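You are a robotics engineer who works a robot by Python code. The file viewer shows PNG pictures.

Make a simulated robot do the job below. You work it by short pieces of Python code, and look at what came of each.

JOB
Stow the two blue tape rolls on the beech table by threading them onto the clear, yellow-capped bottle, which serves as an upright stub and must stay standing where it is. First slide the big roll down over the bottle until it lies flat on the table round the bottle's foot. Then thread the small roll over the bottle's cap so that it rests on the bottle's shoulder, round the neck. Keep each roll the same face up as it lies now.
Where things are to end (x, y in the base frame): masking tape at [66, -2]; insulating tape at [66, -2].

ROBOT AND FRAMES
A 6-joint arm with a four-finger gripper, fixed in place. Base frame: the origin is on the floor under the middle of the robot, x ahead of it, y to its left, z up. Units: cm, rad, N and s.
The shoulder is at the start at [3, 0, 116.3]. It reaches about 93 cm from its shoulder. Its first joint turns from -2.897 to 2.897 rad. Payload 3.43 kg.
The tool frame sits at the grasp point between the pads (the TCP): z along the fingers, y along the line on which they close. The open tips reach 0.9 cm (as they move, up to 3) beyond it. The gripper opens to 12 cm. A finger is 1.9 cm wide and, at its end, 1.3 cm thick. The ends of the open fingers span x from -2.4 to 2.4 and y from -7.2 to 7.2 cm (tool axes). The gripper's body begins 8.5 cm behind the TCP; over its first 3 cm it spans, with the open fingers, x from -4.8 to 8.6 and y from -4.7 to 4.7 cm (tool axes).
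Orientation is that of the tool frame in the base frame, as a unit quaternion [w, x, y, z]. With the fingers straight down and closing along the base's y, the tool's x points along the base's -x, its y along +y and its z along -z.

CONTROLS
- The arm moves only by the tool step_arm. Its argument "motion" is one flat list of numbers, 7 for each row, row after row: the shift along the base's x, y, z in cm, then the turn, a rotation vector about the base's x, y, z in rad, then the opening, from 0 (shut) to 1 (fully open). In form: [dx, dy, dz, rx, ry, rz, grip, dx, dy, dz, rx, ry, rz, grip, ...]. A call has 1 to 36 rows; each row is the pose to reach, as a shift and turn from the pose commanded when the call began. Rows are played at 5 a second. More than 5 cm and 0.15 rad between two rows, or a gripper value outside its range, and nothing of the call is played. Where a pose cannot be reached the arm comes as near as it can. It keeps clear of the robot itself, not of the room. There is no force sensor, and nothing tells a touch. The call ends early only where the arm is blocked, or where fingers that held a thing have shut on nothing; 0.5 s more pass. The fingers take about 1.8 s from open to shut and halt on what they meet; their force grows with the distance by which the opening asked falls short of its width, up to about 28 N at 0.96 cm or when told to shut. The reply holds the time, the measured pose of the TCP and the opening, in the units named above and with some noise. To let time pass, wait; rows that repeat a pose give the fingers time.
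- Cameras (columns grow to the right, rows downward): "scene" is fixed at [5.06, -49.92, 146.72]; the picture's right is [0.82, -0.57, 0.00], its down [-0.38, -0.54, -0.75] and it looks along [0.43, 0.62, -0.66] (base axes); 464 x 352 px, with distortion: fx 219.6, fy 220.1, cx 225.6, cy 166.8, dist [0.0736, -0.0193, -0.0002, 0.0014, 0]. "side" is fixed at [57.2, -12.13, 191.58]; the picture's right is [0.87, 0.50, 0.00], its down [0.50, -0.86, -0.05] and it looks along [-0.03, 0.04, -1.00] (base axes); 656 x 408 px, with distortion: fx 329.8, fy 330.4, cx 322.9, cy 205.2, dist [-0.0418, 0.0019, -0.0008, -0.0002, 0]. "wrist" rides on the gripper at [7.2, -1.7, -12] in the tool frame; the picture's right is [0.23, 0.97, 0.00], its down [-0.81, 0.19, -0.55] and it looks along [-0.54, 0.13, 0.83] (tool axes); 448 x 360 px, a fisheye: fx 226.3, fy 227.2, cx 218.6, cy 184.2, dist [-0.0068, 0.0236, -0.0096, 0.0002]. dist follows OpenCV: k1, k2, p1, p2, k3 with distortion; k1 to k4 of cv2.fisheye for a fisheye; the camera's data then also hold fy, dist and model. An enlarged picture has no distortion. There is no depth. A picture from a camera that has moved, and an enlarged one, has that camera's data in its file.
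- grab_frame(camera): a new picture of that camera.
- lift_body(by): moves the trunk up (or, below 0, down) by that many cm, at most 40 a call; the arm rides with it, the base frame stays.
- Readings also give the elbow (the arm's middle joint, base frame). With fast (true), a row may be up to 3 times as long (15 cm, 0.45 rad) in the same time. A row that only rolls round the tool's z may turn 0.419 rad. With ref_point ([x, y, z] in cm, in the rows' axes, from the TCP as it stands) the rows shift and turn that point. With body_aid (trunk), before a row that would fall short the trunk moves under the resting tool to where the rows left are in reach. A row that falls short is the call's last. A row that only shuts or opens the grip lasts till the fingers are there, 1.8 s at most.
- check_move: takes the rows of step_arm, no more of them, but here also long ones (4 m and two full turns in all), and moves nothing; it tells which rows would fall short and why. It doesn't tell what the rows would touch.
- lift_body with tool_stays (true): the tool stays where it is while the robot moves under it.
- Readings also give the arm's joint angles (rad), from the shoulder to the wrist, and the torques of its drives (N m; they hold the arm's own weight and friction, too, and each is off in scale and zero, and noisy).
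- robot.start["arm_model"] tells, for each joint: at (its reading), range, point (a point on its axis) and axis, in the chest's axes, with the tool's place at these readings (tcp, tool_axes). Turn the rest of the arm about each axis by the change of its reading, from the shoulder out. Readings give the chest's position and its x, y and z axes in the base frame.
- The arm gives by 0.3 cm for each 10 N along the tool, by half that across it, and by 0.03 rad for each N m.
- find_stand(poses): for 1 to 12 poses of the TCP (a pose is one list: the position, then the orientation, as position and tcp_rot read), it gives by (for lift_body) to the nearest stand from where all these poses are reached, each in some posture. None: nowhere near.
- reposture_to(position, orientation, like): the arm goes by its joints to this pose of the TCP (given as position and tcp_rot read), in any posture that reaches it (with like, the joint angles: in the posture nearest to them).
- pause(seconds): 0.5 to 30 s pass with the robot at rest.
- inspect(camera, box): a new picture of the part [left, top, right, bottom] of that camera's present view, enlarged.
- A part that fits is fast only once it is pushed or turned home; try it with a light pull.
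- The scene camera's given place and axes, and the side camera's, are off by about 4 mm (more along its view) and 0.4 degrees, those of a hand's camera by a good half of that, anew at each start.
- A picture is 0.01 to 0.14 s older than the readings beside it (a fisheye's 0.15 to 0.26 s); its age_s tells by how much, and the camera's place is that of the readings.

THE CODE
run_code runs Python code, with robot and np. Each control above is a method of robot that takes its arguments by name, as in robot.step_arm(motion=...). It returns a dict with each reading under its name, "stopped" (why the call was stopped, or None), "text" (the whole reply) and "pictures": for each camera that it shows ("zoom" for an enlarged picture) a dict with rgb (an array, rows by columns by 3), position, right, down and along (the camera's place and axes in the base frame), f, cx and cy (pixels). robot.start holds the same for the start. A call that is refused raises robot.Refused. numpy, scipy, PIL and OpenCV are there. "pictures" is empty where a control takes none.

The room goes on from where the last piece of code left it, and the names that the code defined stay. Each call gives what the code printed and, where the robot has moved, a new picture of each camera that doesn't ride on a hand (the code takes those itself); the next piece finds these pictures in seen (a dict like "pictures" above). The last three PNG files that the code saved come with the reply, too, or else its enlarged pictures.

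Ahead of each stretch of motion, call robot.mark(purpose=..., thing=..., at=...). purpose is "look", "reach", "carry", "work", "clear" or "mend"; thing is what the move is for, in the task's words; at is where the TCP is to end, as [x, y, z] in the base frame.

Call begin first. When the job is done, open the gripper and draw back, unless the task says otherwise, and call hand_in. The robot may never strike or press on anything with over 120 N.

Request:
begin()

```text
The code runs in /workdir/runs/start0.
t: 0.0
position: [36.82, 26.15, 113.71]
tcp_rot: [0.0, 0.0, 1.0, -0.001]
opening: 11.95
joint angles: [-0.66, 0.239, 0.0, 1.798, 0.0, 1.107, 0.66]
joint torques: [-1.01, -16.28, -1.82, -7.35, 0.3, 0.02, 0.14]
elbow: [12.38, 7.24, 149.69]
trunk travel left (down, up): [-7.5, 36.5]
chest position: [-0.06, -0.08, 116.24]
chest axes: [[1.0, -0.0002, 0.0], [0.0002, 1.0, 0.0], [0.0, 0.0, 1.0]]
at 0 s; pictures: scene, side
```

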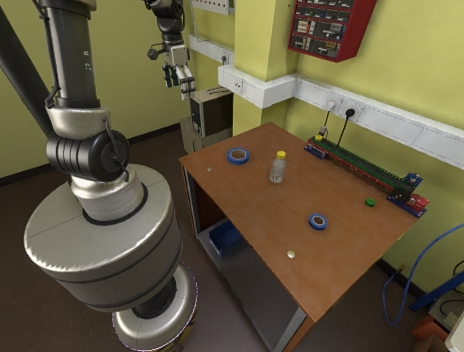

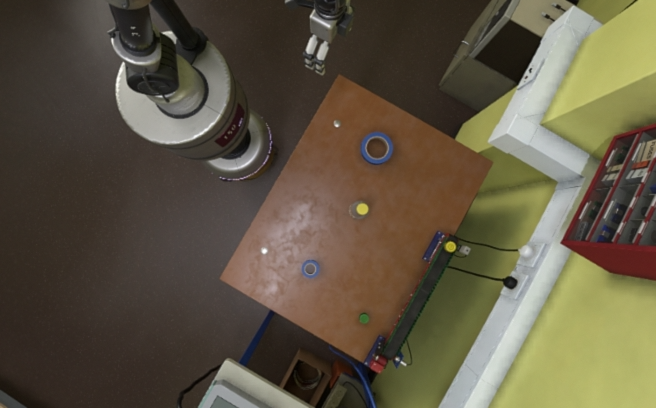

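```python
print({k:v for k,v in robot.start.items() if k not in('pictures','text')})
for k,v in robot.start['pictures'].items(): print(k,{a:b for a,b in v.items() if a!='rgb'})
from PIL import Image
Z={}
def zoom(name,cam,box):
    r=robot.inspect(camera=cam,box=box)
    p=r['pictures']['zoom']; Z[name]=p
    Image.fromarray(p['rgb']).save(name+'.png')
    print(name,p['rgb'].shape,{a:b for a,b in p.items() if a!='rgb'})
    return p
zoom('s_big','side',[346,118,406,178])
zoom('s_bot','side',[330,180,390,240])
zoom('s_small','side',[281,239,341,299])
```

```text
{'stopped': None, 't': 0.0, 'position': [36.82, 26.15, 113.71], 'tcp_rot': [0.0, 0.0, 1.0, -0.001], 'opening': 11.95, 'joint angles': [-0.66, 0.239, 0.0, 1.798, 0.0, 1.107, 0.66], 'joint torques': [-1.01, -16.28, -1.82, -7.35, 0.3, 0.02, 0.14], 'elbow': [12.38, 7.24, 149.69], 'trunk travel left (down, up)': [-7.5, 36.5], 'chest position': [-0.06, -0.08, 116.24], 'chest axes': [[1.0, -0.0002, 0.0], [0.0002, 1.0, 0.0], [0.0, 0.0, 1.0]], 'arm_model': {'at': [-0.66043, 0.23859, 0.0, 1.79699, 0.0, 1.10602, 0.66061], 'range': [[-2.86234, 2.86234], [-1.46608, 2.05949], [0.0, 0.0], [0.03491, 2.56563], [-2.86234, 2.86234], [-2.00713, 2.00713], [-3.00197, 3.00197]], 'point': [[3.0, 0.0, -16.37], [3.0, 0.0, 0.0], [4.98, 1.54, 10.31], [12.44, 7.33, 33.48], [21.12, 14.08, 32.11], [36.79, 26.25, 22.16], [36.8, 26.25, 15.16]], 'axis': [[0.0, 0.0, -1.0], [-0.6134, 0.7898, 0.0], [0.0, 0.0, 0.0], [-0.6134, 0.7898, 0.0], [0.706, 0.5483, -0.4482], [-0.6134, 0.7898, -0.0001], [0.0001, 0.0, -1.0]], 'slides': [False, False, False, False, False, False, False], 'tcp': [36.8, 26.25, -2.64], 'tool_axes': [[-1.0, 0.0002, -0.0001], [0.0002, 1.0, 0.0], [0.0001, 0.0, -1.0]]}}
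scene {'position': array([  5.06, -49.92, 146.72]), 'right': array([ 0.821, -0.571,  0.   ]), 'down': array([-0.3758, -0.5403, -0.7529]), 'along': array([ 0.4299,  0.6181, -0.6581]), 'f': 219.6, 'cx': 225.6, 'cy': 166.8, 'fy': 220.1, 'dist': array([ 0.0736, -0.0193, -0.0002,  0.0014,  0.    ]), 'model': 'radial', 'age_s': 0.113}
wrist {'position': array([ 29.66,  24.52, 125.74]), 'right': array([-0.231 ,  0.9729, -0.0015]), 'down': array([0.8107, 0.1933, 0.5525]), 'along': array([ 0.5379,  0.1263, -0.8336]), 'f': 226.3, 'cx': 218.6, 'cy': 184.2, 'fy': 227.2, 'dist': array([-0.0068,  0.0236, -0.0096,  0.0002]), 'model': 'fisheye', 'age_s': 0.208}
side {'position': array([ 57.2 , -12.13, 191.58]), 'right': array([0.866 , 0.5001, 0.    ]), 'down': array([ 0.4995, -0.8649, -0.0503]), 'along': array([-0.0251,  0.0435, -0.9987]), 'f': 329.8, 'cx': 322.9, 'cy': 205.2, 'fy': 330.4, 'dist': array([-0.0418,  0.0019, -0.0008, -0.0002,  0.    ]), 'model': 'radial', 'age_s': 0.086}
s_big (412, 656, 3) {'position': array([ 57.2 , -12.13, 191.58]), 'right': array([0.866 , 0.5001, 0.    ]), 'down': array([ 0.4995, -0.8649, -0.0503]), 'along': array([-0.0251,  0.0435, -0.9987]), 'f': 2250.6, 'cx': -36.0, 'cy': 596.6, 'age_s': 0.086}
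s_bot (412, 656, 3) {'position': array([ 57.2 , -12.13, 191.58]), 'right': array([0.866 , 0.5001, 0.    ]), 'down': array([ 0.4995, -0.8649, -0.0503]), 'along': array([-0.0251,  0.0435, -0.9987]), 'f': 2260.5, 'cx': 72.9, 'cy': 172.5, 'age_s': 0.086}
s_small (412, 656, 3) {'position': array([ 57.2 , -12.13, 191.58]), 'right': array([0.866 , 0.5001, 0.    ]), 'down': array([ 0.4995, -0.8649, -0.0503]), 'along': array([-0.0251,  0.0435, -0.9987]), 'f': 2250.6, 'cx': 409.7, 'cy': -230.3, 'age_s': 0.086}
at 0 s; pictures: s_big.png, s_bot.png, s_small.png
```

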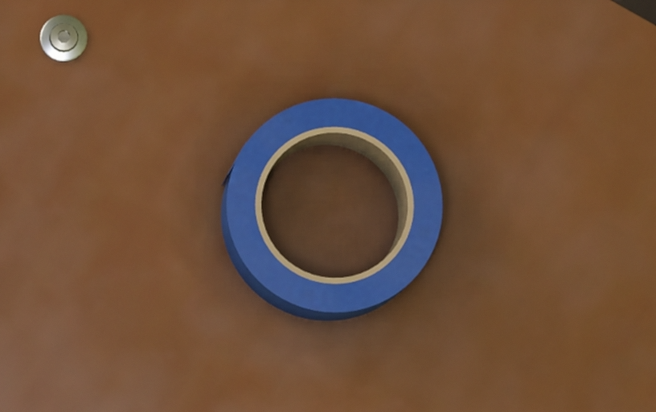

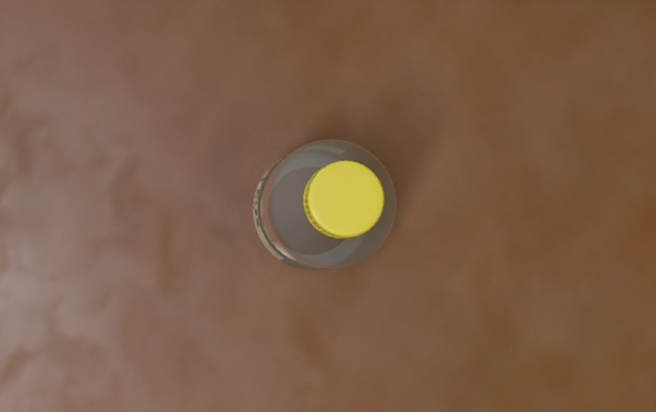

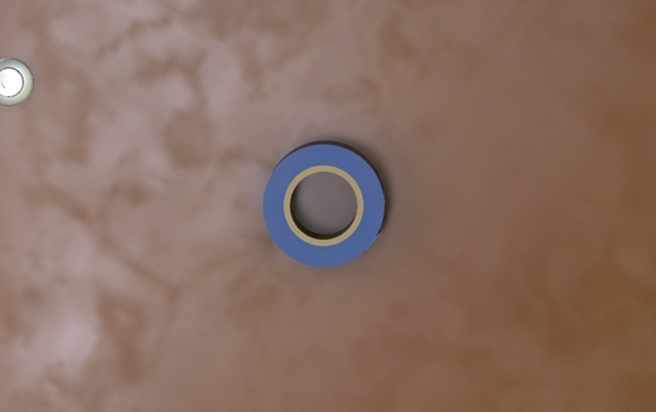

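```python
zoom('c_big','scene',[218,141,258,171])
zoom('c_bot','scene',[253,146,303,188])
zoom('c_small','scene',[297,206,337,236])
```

```text
c_big (354, 464, 3) {'position': array([  5.06, -49.92, 146.72]), 'right': array([ 0.821, -0.571,  0.   ]), 'down': array([-0.3758, -0.5403, -0.7529]), 'along': array([ 0.4299,  0.6181, -0.6581]), 'f': 2552.4, 'cx': 88.0, 'cy': 302.6, 'age_s': 0.113}
c_bot (354, 464, 3) {'position': array([  5.06, -49.92, 146.72]), 'right': array([ 0.821, -0.571,  0.   ]), 'down': array([-0.3758, -0.5403, -0.7529]), 'along': array([ 0.4299,  0.6181, -0.6581]), 'f': 1862.4, 'cx': -208.6, 'cy': 175.4, 'age_s': 0.113}
c_small (354, 464, 3) {'position': array([  5.06, -49.92, 146.72]), 'right': array([ 0.821, -0.571,  0.   ]), 'down': array([-0.3758, -0.5403, -0.7529]), 'along': array([ 0.4299,  0.6181, -0.6581]), 'f': 2624.7, 'cx': -840.2, 'cy': -458.7, 'age_s': 0.113}
at 0 s; pictures: c_big.png, c_bot.png, c_small.png
```

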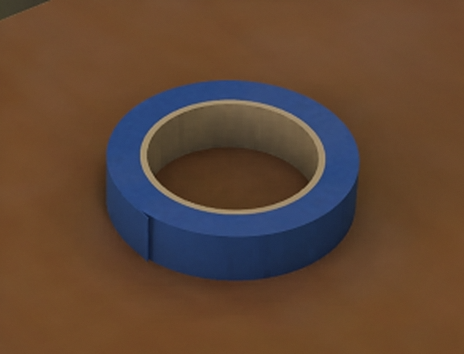

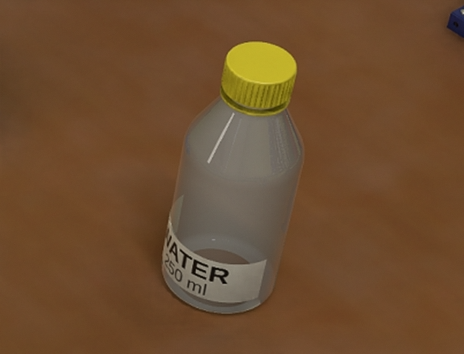

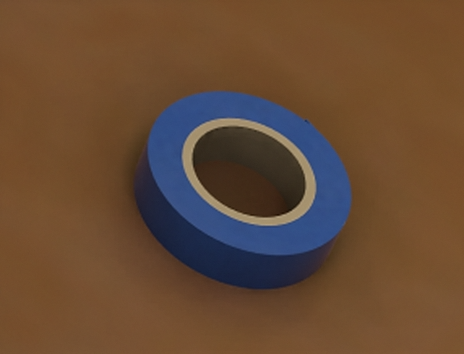

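```python
import cv2
from scipy.optimize import least_squares
from scipy.spatial.transform import Rotation as Rot
from scipy.ndimage import map_coordinates
def ray(p,uv):
    uv=np.atleast_2d(np.array(uv,float))
    fy=p.get('fy',p['f'])
    K=np.array([[p['f'],0,p['cx']],[0,fy,p['cy']],[0,0,1]])
    if p.get('model')=='fisheye':
        n=cv2.fisheye.undistortPoints(uv.reshape(-1,1,2),K,np.array(p['dist'])).reshape(-1,2)
    elif p.get('model')=='radial':
        n=cv2.undistortPoints(uv.reshape(-1,1,2),K,np.array(p['dist'])).reshape(-1,2)
    else:
        n=(uv-[p['cx'],p['cy']])/[p['f'],fy]
    d=n[:,:1]*p['right']+n[:,1:]*p['down']+p['along']
    return d/np.linalg.norm(d,axis=1,keepdims=True)
def proj(p,X):
    X=np.atleast_2d(np.array(X,float))-p['position']
    c=np.stack([X@p['right'],X@p['down'],X@p['along']],1)
    fy=p.get('fy',p['f'])
    K=np.array([[p['f'],0,p['cx']],[0,fy,p['cy']],[0,0,1]])
    if p.get('model')=='fisheye':
        r=np.hypot(c[:,0],c[:,1]);th=np.arctan2(r,c[:,2]);k=p['dist']
        td=th*(1+k[0]*th**2+k[1]*th**4+k[2]*th**6+k[3]*th**8)
        return c[:,:2]/np.maximum(r,1e-9)[:,None]*td[:,None]*[p['f'],fy]+[p['cx'],p['cy']]
    if p.get('model')=='radial':
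        return cv2.projectPoints(c,np.zeros(3),np.zeros(3),K,np.array(p['dist']))[0].reshape(-1,2)
    return c[:,:2]/c[:,2:]*[p['f'],fy]+[p['cx'],p['cy']]
def onz(p,uv,z):
    d=ray(p,uv); return p['position']+d*((z-p['position'][2])/d[:,2:])
def tri(obs):
    A=np.zeros((3,3));b=np.zeros(3)
    for p,uv in obs:
        d=ray(p,uv)[0];M=np.eye(3)-np.outer(d,d);A+=M;b+=M@p['position']
    X=np.linalg.solve(A,b)
    return X,[np.linalg.norm(np.cross(X-p['position'],ray(p,uv)[0])) for p,uv in obs]
np.set_printoptions(precision=3,suppress=True)
print('big',tri([(Z['s_big'],[334.5,205]),(Z['c_big'],[233,156])]))
print('cap',tri([(Z['s_bot'],[346.5,198]),(Z['c_bot'],[261,63])]))
print('small',tri([(Z['s_small'],[323.5,205.5]),(Z['c_small'],[249,171])]))
def circ(c,r,n=90):
    a=np.linspace(0,2*np.pi,n,endpoint=False)
    return np.stack([c[0]+r*np.cos(a),c[1]+r*np.sin(a),c[2]+0*a],1)
def edges(p,c,r,feat,sign,w=0.25,n=120,angs=None):
    a=np.linspace(0,2*np.pi,n,endpoint=False) if angs is None else angs
    F=feat(p['rgb'].astype(float)); out=[]
    rs=np.linspace(r-w,r+w,61)
    for t in a:
        uv=proj(p,np.stack([c[0]+rs*np.cos(t),c[1]+rs*np.sin(t),c[2]+0*rs],1))
        if uv.min()<1 or uv[:,0].max()>F.shape[1]-2 or uv[:,1].max()>F.shape[0]-2: continue
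        v=map_coordinates(F,[uv[:,1],uv[:,0]],order=1)
        g=np.convolve(np.gradient(v)*sign,np.hanning(9),'same')
        i=np.argmax(g)
        if 2<i<58: out.append(uv[i])
    return np.array(out)
blue=lambda I:(I[...,2]-I[...,0])
def fitc(p,uv,z):
    P=onz(p,uv,z)[:,:2]
    s=least_squares(lambda x:np.hypot(*(P-x[:2]).T)-x[2],[*P.mean(0),P.std()*1.4],loss='soft_l1',f_scale=0.02)
    return s.x,np.median(abs(s.fun)),len(P)
```

```text
big (array([60.856, 19.489, 77.71 ]), [np.float64(0.21390760407829287), np.float64(0.21390760407828185)])
cap (array([66.034, -2.751, 89.948]), [np.float64(0.25884895842450106), np.float64(0.2588489584245094)])
small (array([ 61.72 , -28.685,  76.67 ]), [np.float64(0.27923035366482857), np.float64(0.27923035366483084)])
at 0 s; pictures: none, as the robot has not moved
```

```python
def show(p,curves,name,s=2):
    I=cv2.resize(p['rgb'],None,fx=s,fy=s,interpolation=cv2.INTER_CUBIC)
    for X in curves:
        for u in proj(p,X): cv2.circle(I,tuple(int(round(a)) for a in (u+0.5)*s-0.5),1,(255,0,0),-1)
    Image.fromarray(I).save(name+'.png')
yel=lambda I:(I[...,1]-I[...,2])
lum=lambda I:I.sum(2)
for nm,uv,z,r_core,r_out,r_in in [('s_big',[334.5,205],77.6,4.05,5.5,3.8),('c_big',[233,156],77.6,4.05,5.5,3.8),('s_small',[323.5,205.5],76.8,2.03,3.1,1.7),('c_small',[249,171],76.8,2.03,3.1,1.7)]:
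    p=Z[nm];c=onz(p,uv,z)[0]
    print(nm,'core',fitc(p,edges(p,c,r_core,blue,1),z))
    print(nm,'in',fitc(p,edges(p,c,r_in,lum,1,w=.2),z))
    print(nm,'out',fitc(p,edges(p,c,r_out,lambda I:I[...,2],-1),z))
for nm,uv in [('s_bot',[346.5,198]),('c_bot',[261,63])]:
    p=Z[nm];c=onz(p,uv,90)[0]
    print(nm,fitc(p,edges(p,c,1.65,lambda I:I[...,1],-1),90))
zoom('c_cap','scene',[268,147,294,167])
zoom('c_foot','scene',[261,168,289,188])
zoom('s_bot2','side',[345,197,375,222])
```

```text
s_big core (array([60.689, 19.686,  4.058]), np.float64(0.005313957934601099), 120)
s_big in (array([60.69 , 19.688,  3.745]), np.float64(0.006233246905883449), 120)
s_big out (array([60.687, 19.689,  5.534]), np.float64(0.006226589388990789), 119)
c_big core (array([61.067, 19.48 ,  4.096]), np.float64(0.012765713389232936), 120)
c_big in (array([61.069, 19.48 ,  3.788]), np.float64(0.011863222379628224), 120)
c_big out (array([61.07 , 19.486,  5.591]), np.float64(0.01636992722253261), 119)
s_small core (array([ 61.552, -28.421,   2.019]), np.float64(0.005437793944733649), 120)
s_small in (array([ 61.554, -28.414,   1.708]), np.float64(0.005667426110026685), 120)
s_small out (array([ 61.556, -28.42 ,   3.078]), np.float64(0.011614515855275176), 120)
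c_small core (array([ 61.782, -28.925,   2.035]), np.float64(0.006383168085873248), 120)
c_small in (array([ 61.781, -28.926,   1.726]), np.float64(0.005778685278820195), 120)
c_small out (array([ 61.785, -28.923,   3.1  ]), np.float64(0.007534648504076147), 120)
s_bot (array([65.855, -2.583,  1.709]), np.float64(0.010415147570430272), 116)
c_bot (array([66.159, -2.97 ,  1.727]), np.float64(0.013729137753437537), 120)
c_cap (354, 464, 3) {'position': array([  5.06, -49.92, 146.72]), 'right': array([ 0.821, -0.571,  0.   ]), 'down': array([-0.376, -0.54 , -0.753]), 'along': array([ 0.43 ,  0.618, -0.658]), 'f': 3474.1, 'cx': -638.7, 'cy': 331.1, 'age_s': 0.113}
c_foot (354, 464, 3) {'position': array([  5.06, -49.92, 146.72]), 'right': array([ 0.821, -0.571,  0.   ]), 'down': array([-0.376, -0.54 , -0.753]), 'along': array([ 0.43 ,  0.618, -0.658]), 'f': 3474.1, 'cx': -545.3, 'cy': 0.5, 'age_s': 0.113}
s_bot2 (412, 656, 3) {'position': array([ 57.2 , -12.13, 191.58]), 'right': array([0.866, 0.5  , 0.   ]), 'down': array([ 0.499, -0.865, -0.05 ]), 'along': array([-0.025,  0.043, -0.999]), 'f': 4817.6, 'cx': -214.3, 'cy': 142.7, 'age_s': 0.086}
at 0 s; pictures: c_cap.png, c_foot.png, s_bot2.png
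```

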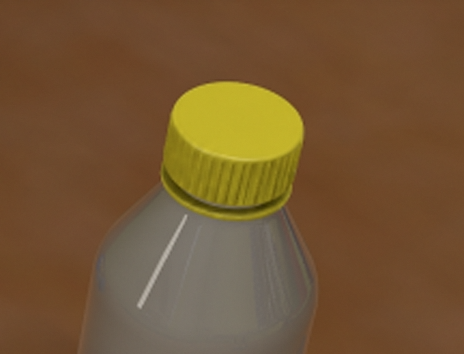

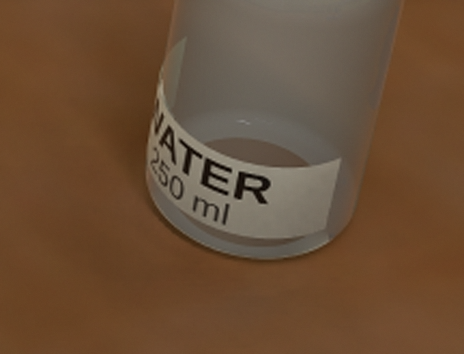

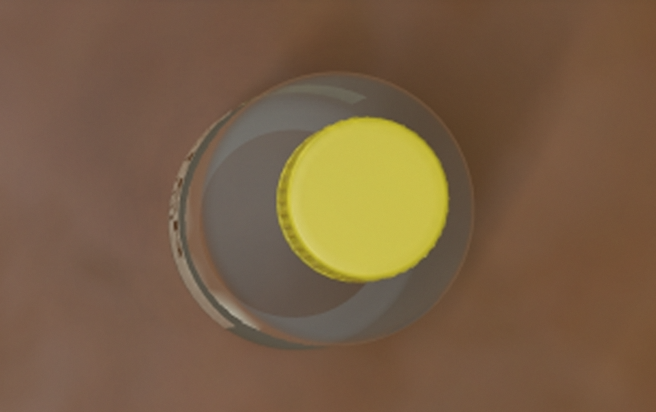

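```python
zoom('c_grip','scene',[130,20,220,105])
zoom('s_grip','side',[275,0,375,80])
r=robot.grab_frame(camera='wrist');W0=r['pictures']['wrist']
Image.fromarray(W0['rgb']).resize((896,720),Image.BICUBIC).save('w0.png')
```

```text
c_grip (354, 464, 3) {'position': array([  5.06, -49.92, 146.72]), 'right': array([ 0.821, -0.571,  0.   ]), 'down': array([-0.376, -0.54 , -0.753]), 'along': array([ 0.43 ,  0.618, -0.658]), 'f': 950.6, 'cx': 447.6, 'cy': 616.7, 'age_s': 0.113}
s_grip (412, 656, 3) {'position': array([ 57.2 , -12.13, 191.58]), 'right': array([0.866, 0.5  , 0.   ]), 'down': array([ 0.499, -0.865, -0.05 ]), 'along': array([-0.025,  0.043, -0.999]), 'f': 1645.3, 'cx': 317.1, 'cy': 1037.9, 'age_s': 0.086}
at 0 s; pictures: c_grip.png, s_grip.png, w0.png
```

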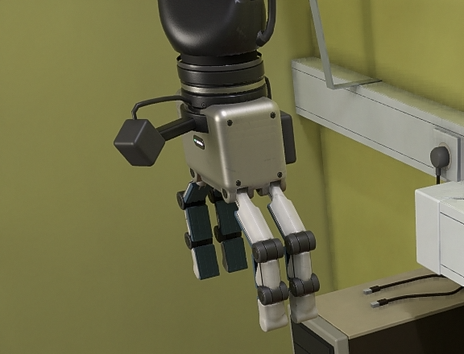

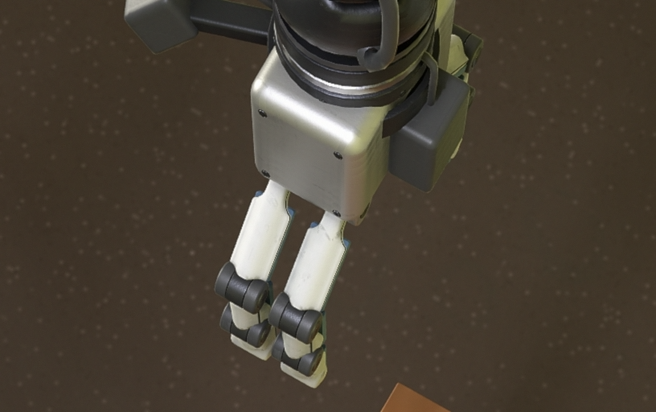

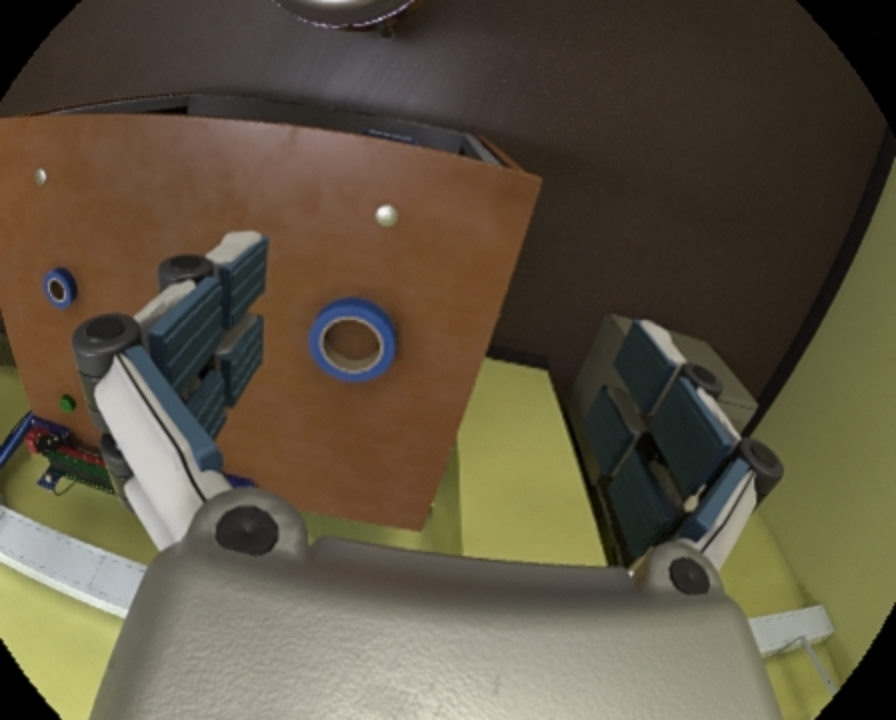

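```python
def Rq(q): return Rot.from_quat([q[1],q[2],q[3],q[0]])
def qR(R): q=R.as_quat(); return [float(q[3]),float(q[0]),float(q[1]),float(q[2])]
P0=np.array(robot.start['position']);R0=Rq(robot.start['tcp_rot'])
def totool(p,P,R):
    q=dict(p);q['position']=R.inv().apply(p['position']-P)
    for k in('right','down','along'): q[k]=R.inv().apply(p[k])
    return q
WT=totool(W0,P0,R0);print({a:b for a,b in WT.items() if a!='rgb'})
CT=totool(Z['c_grip'],P0,R0);ST=totool(Z['s_grip'],P0,R0)
def onax(p,uv,ax,v):
    d=ray(p,uv); return p['position']+d*((v-p['position'][ax])/d[:,ax:ax+1])
h=lambda uv:(np.array(uv,float)+.5)/2-.5
print('L pads',onax(WT,h([[267,238],[264,290],[228,268],[225,330],[262,316],[262,360],[228,405]]),1,-5.97))
print('R pads',onax(WT,h([[634,322],[614,365],[676,368],[646,415],[603,386],[584,425],[608,475]]),1,5.97))
for n,a,b in [('screw1',[230,122],[262,112]),('screw2',[273,114],[338,155]),('screw3',[238,184],[266,174]),('screw4',[279,174],[336,214]),('tipA',[274,329],[250,355]),('tipB',[305,320],[302,382]),('cam',[139,143],[160,20])]:
    print(n,tri([(CT,a),(ST,b)]))
print('wrist big',onz(W0,h([[352,345]]),77.6),'small',onz(W0,h([[57,290]]),76.8))
zoom('w_big','wrist',[146,140,206,200])
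zoom('w_L','wrist',[60,100,180,220])
zoom('w_R','wrist',[270,140,400,280])
```

```text
{'position': array([  7.16 ,  -1.654, -12.027]), 'right': array([ 0.231,  0.973, -0.   ]), 'down': array([-0.811,  0.192, -0.553]), 'along': array([-0.538,  0.128,  0.833]), 'f': 226.3, 'cx': 218.6, 'cy': 184.2, 'fy': 227.2, 'dist': array([-0.007,  0.024, -0.01 ,  0.   ]), 'model': 'fisheye', 'age_s': 0.208}
L pads [[ 2.19  -5.97   1.154]
 [ 0.332 -5.97   1.217]
 [ 2.391 -5.97  -1.936]
 [ 0.664 -5.97  -2.123]
 [-0.616 -5.97   1.131]
 [-2.533 -5.97   1.275]
 [-1.942 -5.97  -2.135]]
R pads [[ 2.516  5.97   0.165]
 [ 0.843  5.97   0.126]
 [ 2.741  5.97  -2.851]
 [ 0.999  5.97  -2.73 ]
 [-0.066  5.97   0.151]
 [-1.794  5.97   0.063]
 [-1.528  5.97  -2.705]]
screw1 (array([  1.481,  -4.821, -14.573]), [np.float64(6.235162488077549e-05), np.float64(6.235162487952243e-05)])
screw2 (array([ -2.006,  -4.853, -14.63 ]), [np.float64(0.016263553718414894), np.float64(0.016263553718417197)])
screw3 (array([  1.487,  -4.77 , -10.266]), [np.float64(0.020119265895147863), np.float64(0.02011926589514958)])
screw4 (array([ -1.97 ,  -4.86 , -10.422]), [np.float64(0.03762459734745531), np.float64(0.03762459734744911)])
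tipA (array([ 1.175, -7.604,  0.363]), [np.float64(0.1615050125526502), np.float64(0.16150501255264513)])
tipB (array([-1.707, -7.516,  0.348]), [np.float64(0.14487991662472607), np.float64(0.14487991662472471)])
cam (array([  7.588,  -2.833, -13.519]), [np.float64(0.25453921068201835), np.float64(0.2545392106820173)])
wrist big [[59.736 20.577 77.6  ]] small [[ 60.724 -27.218  76.8  ]]
w_big (448, 448, 3) {'position': array([ 29.66,  24.52, 125.74]), 'right': array([-0.231,  0.973, -0.002]), 'down': array([0.811, 0.193, 0.552]), 'along': array([ 0.538,  0.126, -0.834]), 'f': 1593.3, 'cx': 536.9, 'cy': 328.8, 'age_s': 0.208}
w_L (448, 448, 3) {'position': array([ 29.66,  24.52, 125.74]), 'right': array([-0.231,  0.973, -0.002]), 'down': array([0.811, 0.193, 0.552]), 'along': array([ 0.538,  0.126, -0.834]), 'f': 621.9, 'cx': 555.3, 'cy': 311.3, 'age_s': 0.208}
w_R (448, 448, 3) {'position': array([ 29.66,  24.52, 125.74]), 'right': array([-0.231,  0.973, -0.002]), 'down': array([0.811, 0.193, 0.552]), 'along': array([ 0.538,  0.126, -0.834]), 'f': 505.8, 'cx': -117.6, 'cy': 139.3, 'age_s': 0.208}
at 0 s; pictures: w_big.png, w_L.png, w_R.png
```

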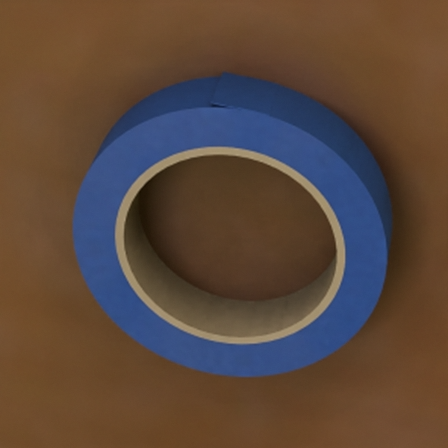

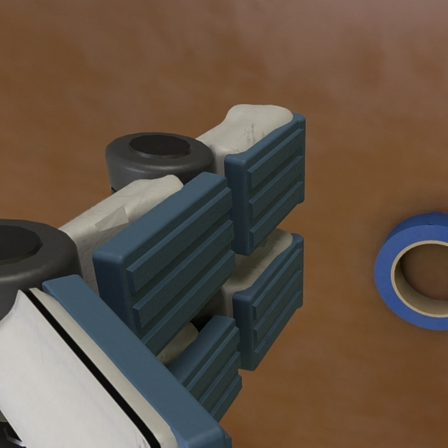

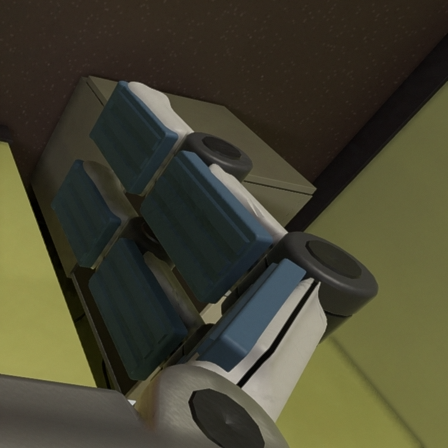

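```python
for nm,c,r,z in [('c_big',[61.07,19.483],5.591,77.6),('c_small',[61.783,-28.925],3.1,76.8)]:
    p=Z[nm]; a0=np.arctan2(*(p['position'][:2]-c)[::-1])
    F=blue(p['rgb'].astype(float));hs=np.linspace(1,3.2,111);o=[]
    for a in a0+np.linspace(-.6,.6,13):
        uv=proj(p,np.stack([c[0]+r*np.cos(a)+0*hs,c[1]+r*np.sin(a)+0*hs,z-hs],1))
        v=map_coordinates(F,[uv[:,1],uv[:,0]],order=1);o.append(hs[np.argmin(np.convolve(np.gradient(v),np.hanning(7),'same'))])
    print(nm,np.array(o))
def bottle(c,zt):
    return [circ([*c,zt],1.72,40),circ([*c,zt-1.7],1.75,40),circ([*c,zt-2.2],1.75,40),circ([*c,zt-5.3],3.0,60),circ([*c,zt-14.8],3.0,60)]
show(Z['c_bot'],bottle([66.159,-2.97],90),'o1')
show(Z['s_bot2'],bottle([65.855,-2.583],90),'o2')
show(Z['c_cap'],bottle([66.159,-2.97],90),'o3')
S=robot.start['pictures']
print(tri([(S['scene'],[179,158.5]),(S['side'],[339,74])]),tri([(S['scene'],[315,323]),(S['side'],[219.5,278])]),tri([(S['scene'],[271,122]),(S['side'],[493,162])]))
```

```text
c_big [2.5  2.48 2.5  2.48 2.48 2.48 2.46 2.46 2.48 2.48 2.46 2.46 2.46]
c_small [1.88 1.88 1.88 1.88 1.88 1.88 1.88 1.88 1.88 1.88 1.88 1.88 1.88]
(array([35.721, 36.971, 74.89 ]), [np.float64(0.2842805715353616), np.float64(0.2842805715353573)]) (array([ 35.515, -48.053,  74.06 ]), [np.float64(0.3149964181244296), np.float64(0.3149964181244286)]) (array([99.755, 36.453, 75.495]), [np.float64(0.5239518929767997), np.float64(0.5239518929767912)])
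at 0 s; pictures: o1.png, o2.png, o3.png
```

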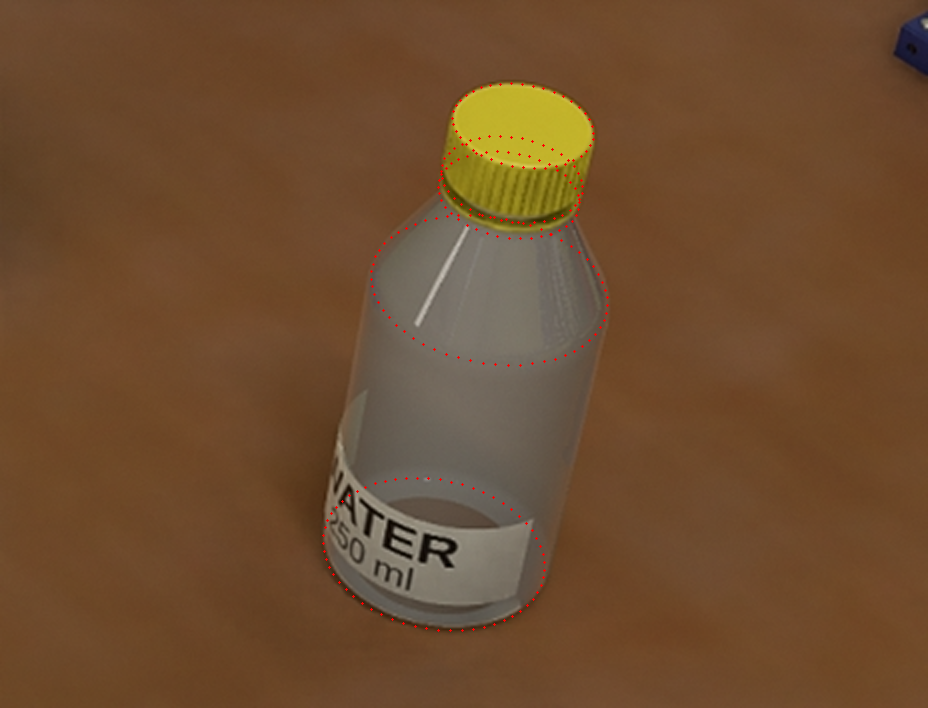

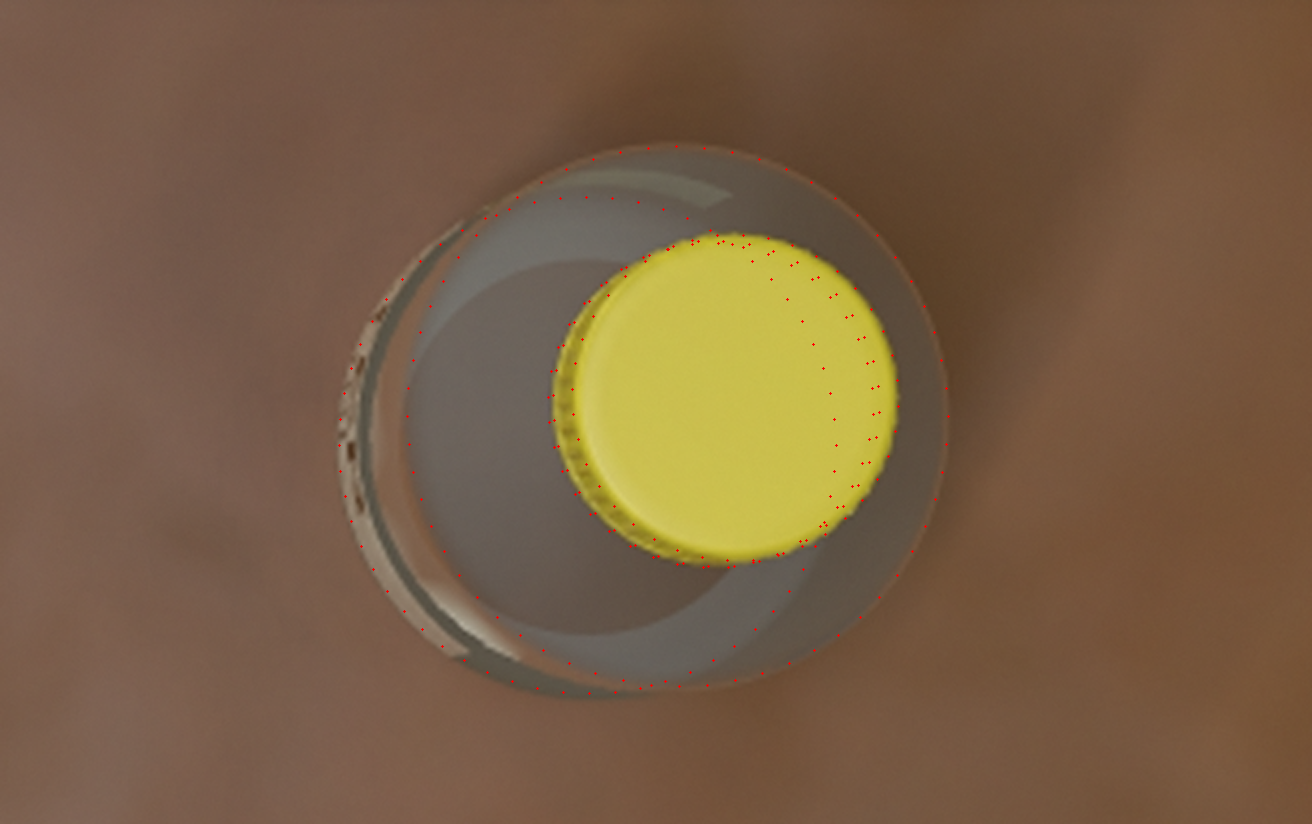

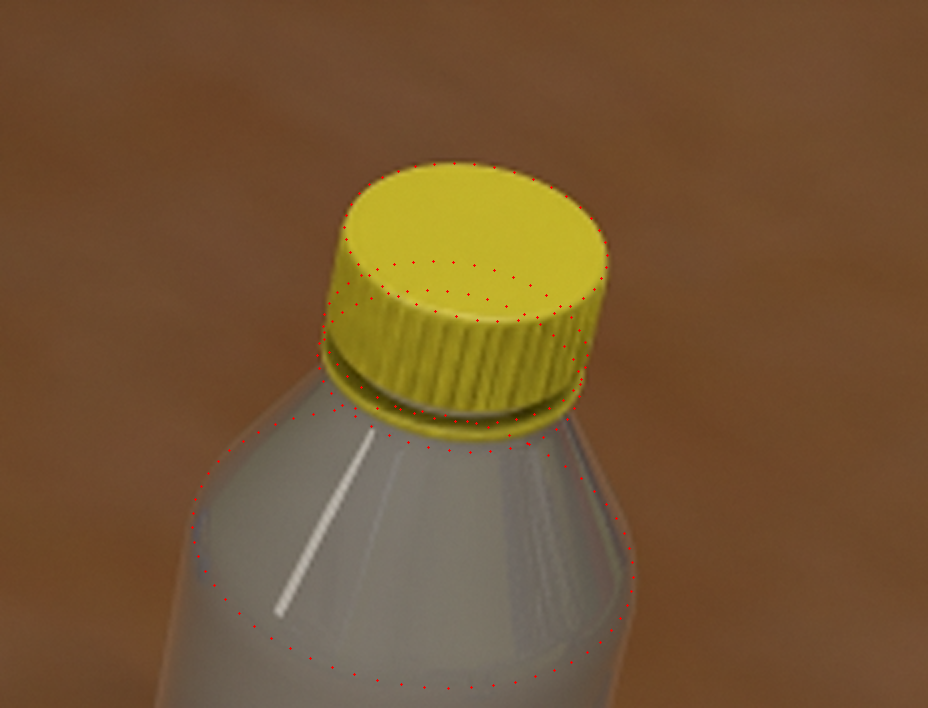

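```python
for i in range(4):
    r=robot.grab_frame(camera='wrist');print({k:v for k,v in r.items() if k not in('pictures','text')},r['pictures']['wrist']['position'],r['pictures']['wrist']['along'])
RD=Rq([0,0,1,0])
def ori(az,th): return Rot.from_euler('z',az)*Rot.from_euler('y',-th)*RD
def azof(c): return np.arctan2(c[1]+0.08,c[0]-2.94)
CP=P0.copy();CR=RD
TH=np.radians(48)
def row(P,R,g): return [*(np.array(P)-CP),*(R*CR.inv()).as_rotvec(),g]
big=np.array([60.8,19.6]);bot=np.array([66,-2.7]);sm=np.array([61.7,-28.6])
def gp(c,z,back=1.1):
    a=azof(c);return np.array([c[0]-back*np.cos(a),c[1]-back*np.sin(a),z]),ori(a,TH)
m=[]
for c,z,b in[(big,86,5),(big,78,1.1),(big,96,1.1),(bot,96,1.1),(bot,78,1.1),(bot,90,12),(sm,78,1.1)]:
    m+=row(*gp(c,z,b),1)
print(robot.check_move(motion=[float(x) for x in m])['text'])
```

```text
{'stopped': None, 'taken': ''} [ 29.66  24.52 125.74] [ 0.538  0.126 -0.834]
{'stopped': None, 'taken': ''} [ 29.66  24.52 125.74] [ 0.538  0.126 -0.834]
{'stopped': None, 'taken': ''} [ 29.66  24.52 125.74] [ 0.538  0.126 -0.834]
{'stopped': None, 'taken': ''} [ 29.66  24.52 125.74] [ 0.538  0.126 -0.834]
would fall short: row 1, 2, 3, 4, 5, 6, 7 (row 1: joint 4, 6 at its end (1 is at the shoulder); short by 6.3 cm and 0.175 rad; another posture of the arm reaches the last pose; with body_aid the robot looks for a place from which the rows are in reach)
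at 0 s; pictures: scene, side
```

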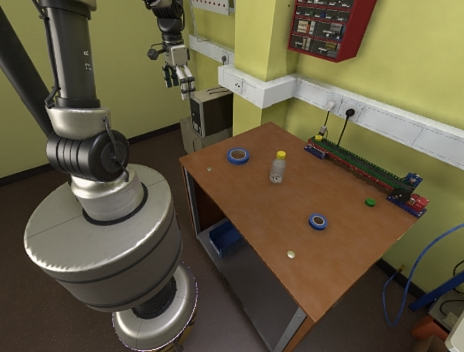

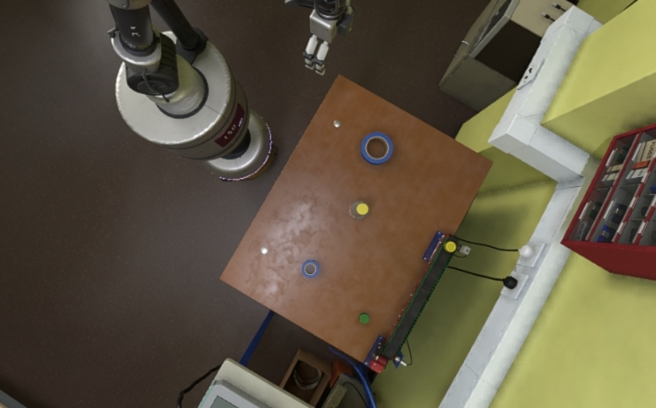

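```python
AM=robot.start['arm_model'];chest=np.array(robot.start['chest position'])
def fk(q,ch=None):
    ch=chest if ch is None else ch
    P=np.array(AM['tcp']);R=Rot.from_matrix(np.array(AM['tool_axes']).T)
    for i in range(6,-1,-1):
        ax=np.array(AM['axis'][i])
        if not ax.any(): continue
        Q=Rot.from_rotvec(ax/np.linalg.norm(ax)*(q[i]-AM['at'][i]));o=np.array(AM['point'][i])
        P=o+Q.apply(P-o);R=Q*R
    return P+ch,R
def ik(P,R,q0):
    def f(x):
        p,r=fk(x);return np.r_[p-P,30*(r*R.inv()).as_rotvec(),0.05*(x-q0)]
    s=least_squares(f,q0);return s.x,np.abs(s.fun[:6]).max()
print(fk(robot.start['joint angles'])[0])
for th in(45,48,52):
  TH=np.radians(th)
  for c,z,b in[(big,88,5),(big,78,1.1),(big,96,1.1),(bot,96,1.1),(bot,78,1.1),(bot,90,12),(sm,78,1.1)]:
    print(th,c,z,ik(*gp(c,z,b),np.array([-azof(c),1,0,1.8,0,-.6,0])))
```

```text
[ 36.702  26.118 113.551]
45 [60.8 19.6] 88 (array([-0.328,  0.845,  0.   ,  2.11 ,  0.   , -0.6  ,  0.   ]), np.float64(2.8767015301411902e-05))
45 [60.8 19.6] 78 (array([-0.328,  1.153,  0.   ,  1.835,  0.   , -0.631,  0.   ]), np.float64(9.541671104784655e-06))
45 [60.8 19.6] 96 (array([-0.328,  0.68 , -0.   ,  2.018,  0.   , -0.341,  0.   ]), np.float64(3.5255865896033356e-05))
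45 [66.  -2.7] 96 (array([ 0.041,  0.711,  0.   ,  1.942,  0.   , -0.297,  0.   ]), np.float64(4.017614096804455e-05))
45 [66.  -2.7] 78 (array([ 0.041,  1.169,  0.   ,  1.761,  0.   , -0.573,  0.   ]), np.float64(1.2415027825340985e-05))
45 [66.  -2.7] 90 (array([ 0.041,  0.747, -0.   ,  2.298,  0.   , -0.689,  0.   ]), np.float64(5.10111629736798e-05))
45 [ 61.7 -28.6] 78 (array([ 0.452,  1.191, -0.   ,  1.674,  0.   , -0.509,  0.   ]), np.float64(2.2011449672731942e-05))
48 [60.8 19.6] 88 (array([-0.328,  0.865, -0.   ,  2.132,  0.   , -0.693,  0.   ]), np.float64(3.521797319194775e-05))
48 [60.8 19.6] 78 (array([-0.328,  1.172, -0.   ,  1.85 ,  0.   , -0.718,  0.   ]), np.float64(2.1770017606428085e-05))
48 [60.8 19.6] 96 (array([-0.328,  0.69 ,  0.   ,  2.048,  0.   , -0.434,  0.   ]), np.float64(3.0779529296864894e-05))
48 [66.  -2.7] 96 (array([ 0.041,  0.72 , -0.   ,  1.973,  0.   , -0.389,  0.   ]), np.float64(2.9462165755944625e-05))
48 [66.  -2.7] 78 (array([ 0.041,  1.187,  0.   ,  1.777,  0.   , -0.66 ,  0.   ]), np.float64(1.4887993245338293e-05))
48 [66.  -2.7] 90 (array([ 0.041,  0.772,  0.   ,  2.319,  0.   , -0.786,  0.   ]), np.float64(5.768665312899657e-05))
48 [ 61.7 -28.6] 78 (array([ 0.452,  1.206, -0.   ,  1.693,  0.   , -0.595,  0.   ]), np.float64(1.855665661310013e-05))
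52 [60.8 19.6] 88 (array([-0.328,  0.896, -0.   ,  2.155,  0.   , -0.817,  0.   ]), np.float64(4.373337582563863e-05))
52 [60.8 19.6] 78 (array([-0.328,  1.202,  0.   ,  1.864,  0.   , -0.832,  0.   ]), np.float64(3.7463257153566504e-05))
52 [60.8 19.6] 96 (array([-0.328,  0.709,  0.   ,  2.084,  0.   , -0.558,  0.   ]), np.float64(3.107374950417352e-05))
52 [66.  -2.7] 96 (array([ 0.041,  0.736,  0.   ,  2.01 ,  0.   , -0.512,  0.   ]), np.float64(2.372023541852286e-05))
52 [66.  -2.7] 78 (array([ 0.041,  1.214,  0.   ,  1.793,  0.   , -0.773,  0.   ]), np.float64(3.0564399833297196e-05))
52 [66.  -2.7] 90 (array([ 0.041,  0.81 , -0.   ,  2.341,  0.   , -0.917,  0.   ]), np.float64(6.690936857012275e-05))
52 [ 61.7 -28.6] 78 (array([ 0.452,  1.231, -0.   ,  1.711,  0.   , -0.708,  0.   ]), np.float64(2.1856060811842326e-05))
at 0 s; pictures: none, as the robot has not moved
```

```python
TH=np.radians(48)
P,R=gp(big,85.5,4)
q,_=ik(P,R,np.array([-azof(big),1,0,1.8,0,-.6,0]));q[2]=0
q0=np.array(robot.start['joint angles'])
for s in np.linspace(0,1,6): print(fk(q0+s*(q-q0))[0])
LOG=[]
fl=lambda v:[float(x) for x in v]
robot.mark(purpose='reach',thing='big roll (masking tape)',at=fl(gp(big,78)[0]))
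r=robot.reposture_to(position=fl(P),orientation=qR(R),like=fl(q));print(r['text'])
CP=P.copy();CR=R;LOG.append((CP.copy(),CR,r));print(CP,qR(CR))
def wrist(name):
    p=robot.grab_frame(camera='wrist')['pictures']['wrist'];Z[name]=p
    Image.fromarray(p['rgb']).resize((896,720),Image.BICUBIC).save(name+'.png');return p
wrist('w1')
```

```text
[ 36.702  26.118 113.551]
[ 43.295  27.145 106.119]
[48.849 26.64  99.401]
[53.1   24.814 93.614]
[55.858 21.937 88.936]
[57.013 18.312 85.5  ]
t: 3.0
position: [57.01, 18.32, 85.36]
tcp_rot: [0.401, -0.148, 0.902, 0.068]
opening: 11.95
joint angles: [-0.326, 0.946, 0.0, 2.07, -0.002, -0.712, 0.003]
joint torques: [-1.45, -23.05, -2.06, -2.67, 0.34, -1.79, 0.04]
elbow: [32.26, 9.92, 134.12]
trunk travel left (down, up): [-7.5, 36.5]
chest position: [-0.07, -0.08, 116.24]
chest axes: [[1.0, 0.0, 0.0001], [0.0, 1.0, 0.0], [-0.0001, 0.0, 1.0]]
[57.013 18.312 85.5  ] [0.4012838694947702, -0.14908597431353293, 0.9012983276598341, 0.06637735234155646]
at 3 s; pictures: scene, side, w1.png
```

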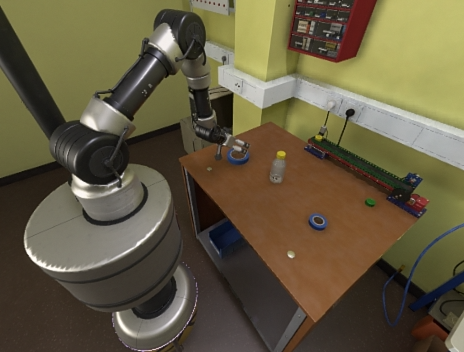

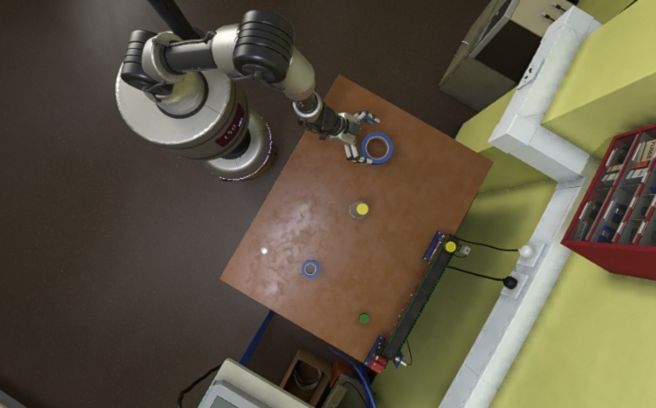

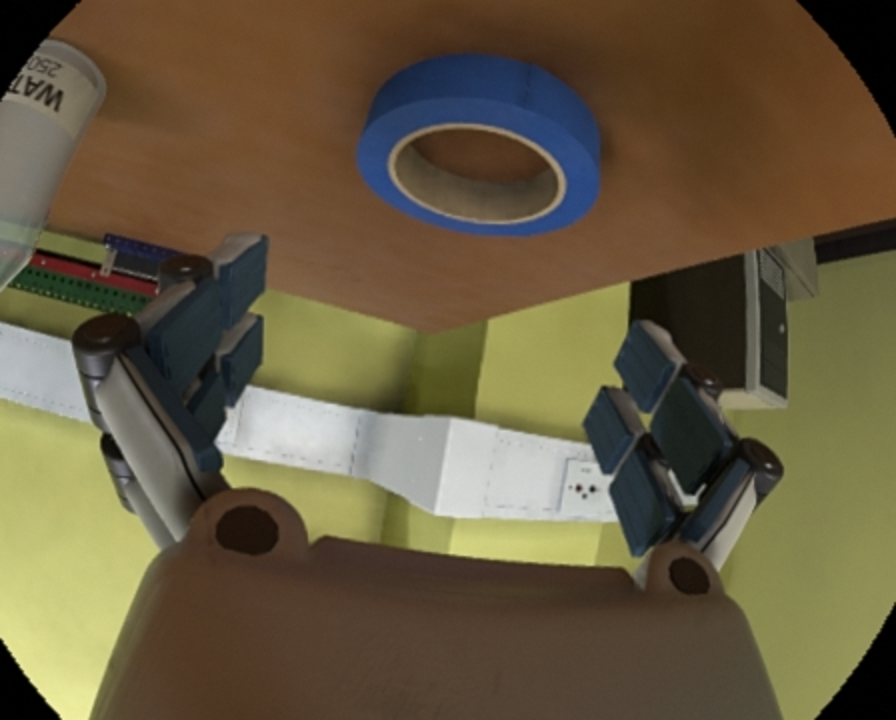

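```python
zoom('w1_big','wrist',[170,10,310,135])
zoom('s1_g','side',[325,105,405,170])
zoom('c1_g','scene',[205,125,259,168])
```

```text
w1_big (448, 448, 3) {'position': array([44.44, 12.27, 88.15]), 'right': array([-0.457,  0.873, -0.169]), 'down': array([0.065, 0.222, 0.973]), 'along': array([ 0.887,  0.434, -0.158]), 'f': 547.0, 'cx': 149.9, 'cy': 566.9, 'age_s': 0.197}
s1_g (412, 656, 3) {'position': array([ 57.2 , -12.13, 191.58]), 'right': array([0.866, 0.5  , 0.   ]), 'down': array([ 0.499, -0.865, -0.05 ]), 'along': array([-0.025,  0.043, -0.999]), 'f': 2074.8, 'cx': 61.4, 'cy': 632.6, 'age_s': 0.108}
c1_g (354, 464, 3) {'position': array([  5.06, -49.92, 146.72]), 'right': array([ 0.821, -0.571,  0.   ]), 'down': array([-0.376, -0.54 , -0.753]), 'along': array([ 0.43 ,  0.618, -0.658]), 'f': 1819.8, 'cx': 179.2, 'cy': 344.2, 'age_s': 0.069}
at 3 s; pictures: w1_big.png, s1_g.png, c1_g.png
```

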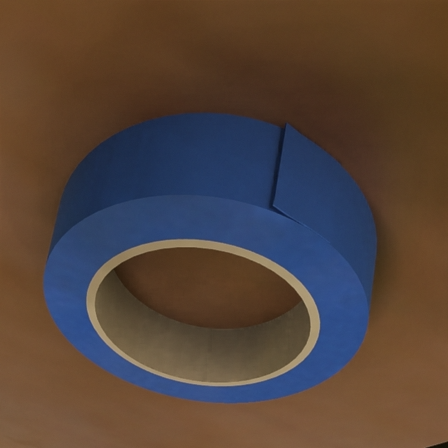

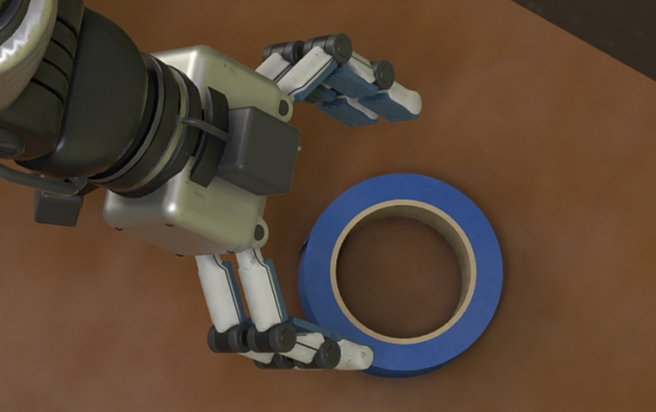

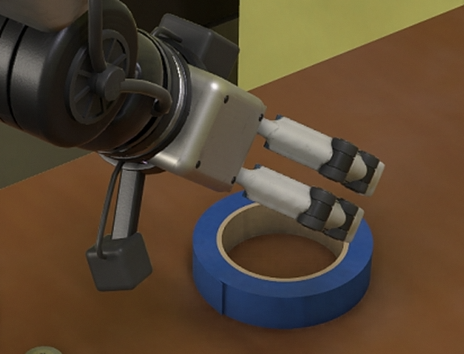

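```python
zoom('w1_L','wrist',[85,105,150,210])
zoom('w1_R','wrist',[280,150,370,245])
def up(name,s=2,crop=None):
    I=Z[name]['rgb']
    if crop: I=I[crop[1]:crop[3],crop[0]:crop[2]]
    I=(255*(I/255.)**0.75).astype(np.uint8)
    Image.fromarray(cv2.resize(I,None,fx=s,fy=s,interpolation=cv2.INTER_CUBIC)).save(name+'_u.png')
up('w1_L');up('w1_R');up('s1_g',3,[100,20,440,390])
```

```text
w1_L (448, 448, 3) {'position': array([44.44, 12.27, 88.15]), 'right': array([-0.457,  0.873, -0.169]), 'down': array([0.065, 0.222, 0.973]), 'along': array([ 0.887,  0.434, -0.158]), 'f': 822.5, 'cx': 642.2, 'cy': 341.3, 'age_s': 0.197}
w1_R (448, 448, 3) {'position': array([44.44, 12.27, 88.15]), 'right': array([-0.457,  0.873, -0.169]), 'down': array([0.065, 0.222, 0.973]), 'along': array([ 0.887,  0.434, -0.158]), 'f': 837.4, 'cx': -233.3, 'cy': 162.7, 'age_s': 0.197}
at 3 s; pictures: w1_L_u.png, w1_R_u.png, s1_g_u.png
```

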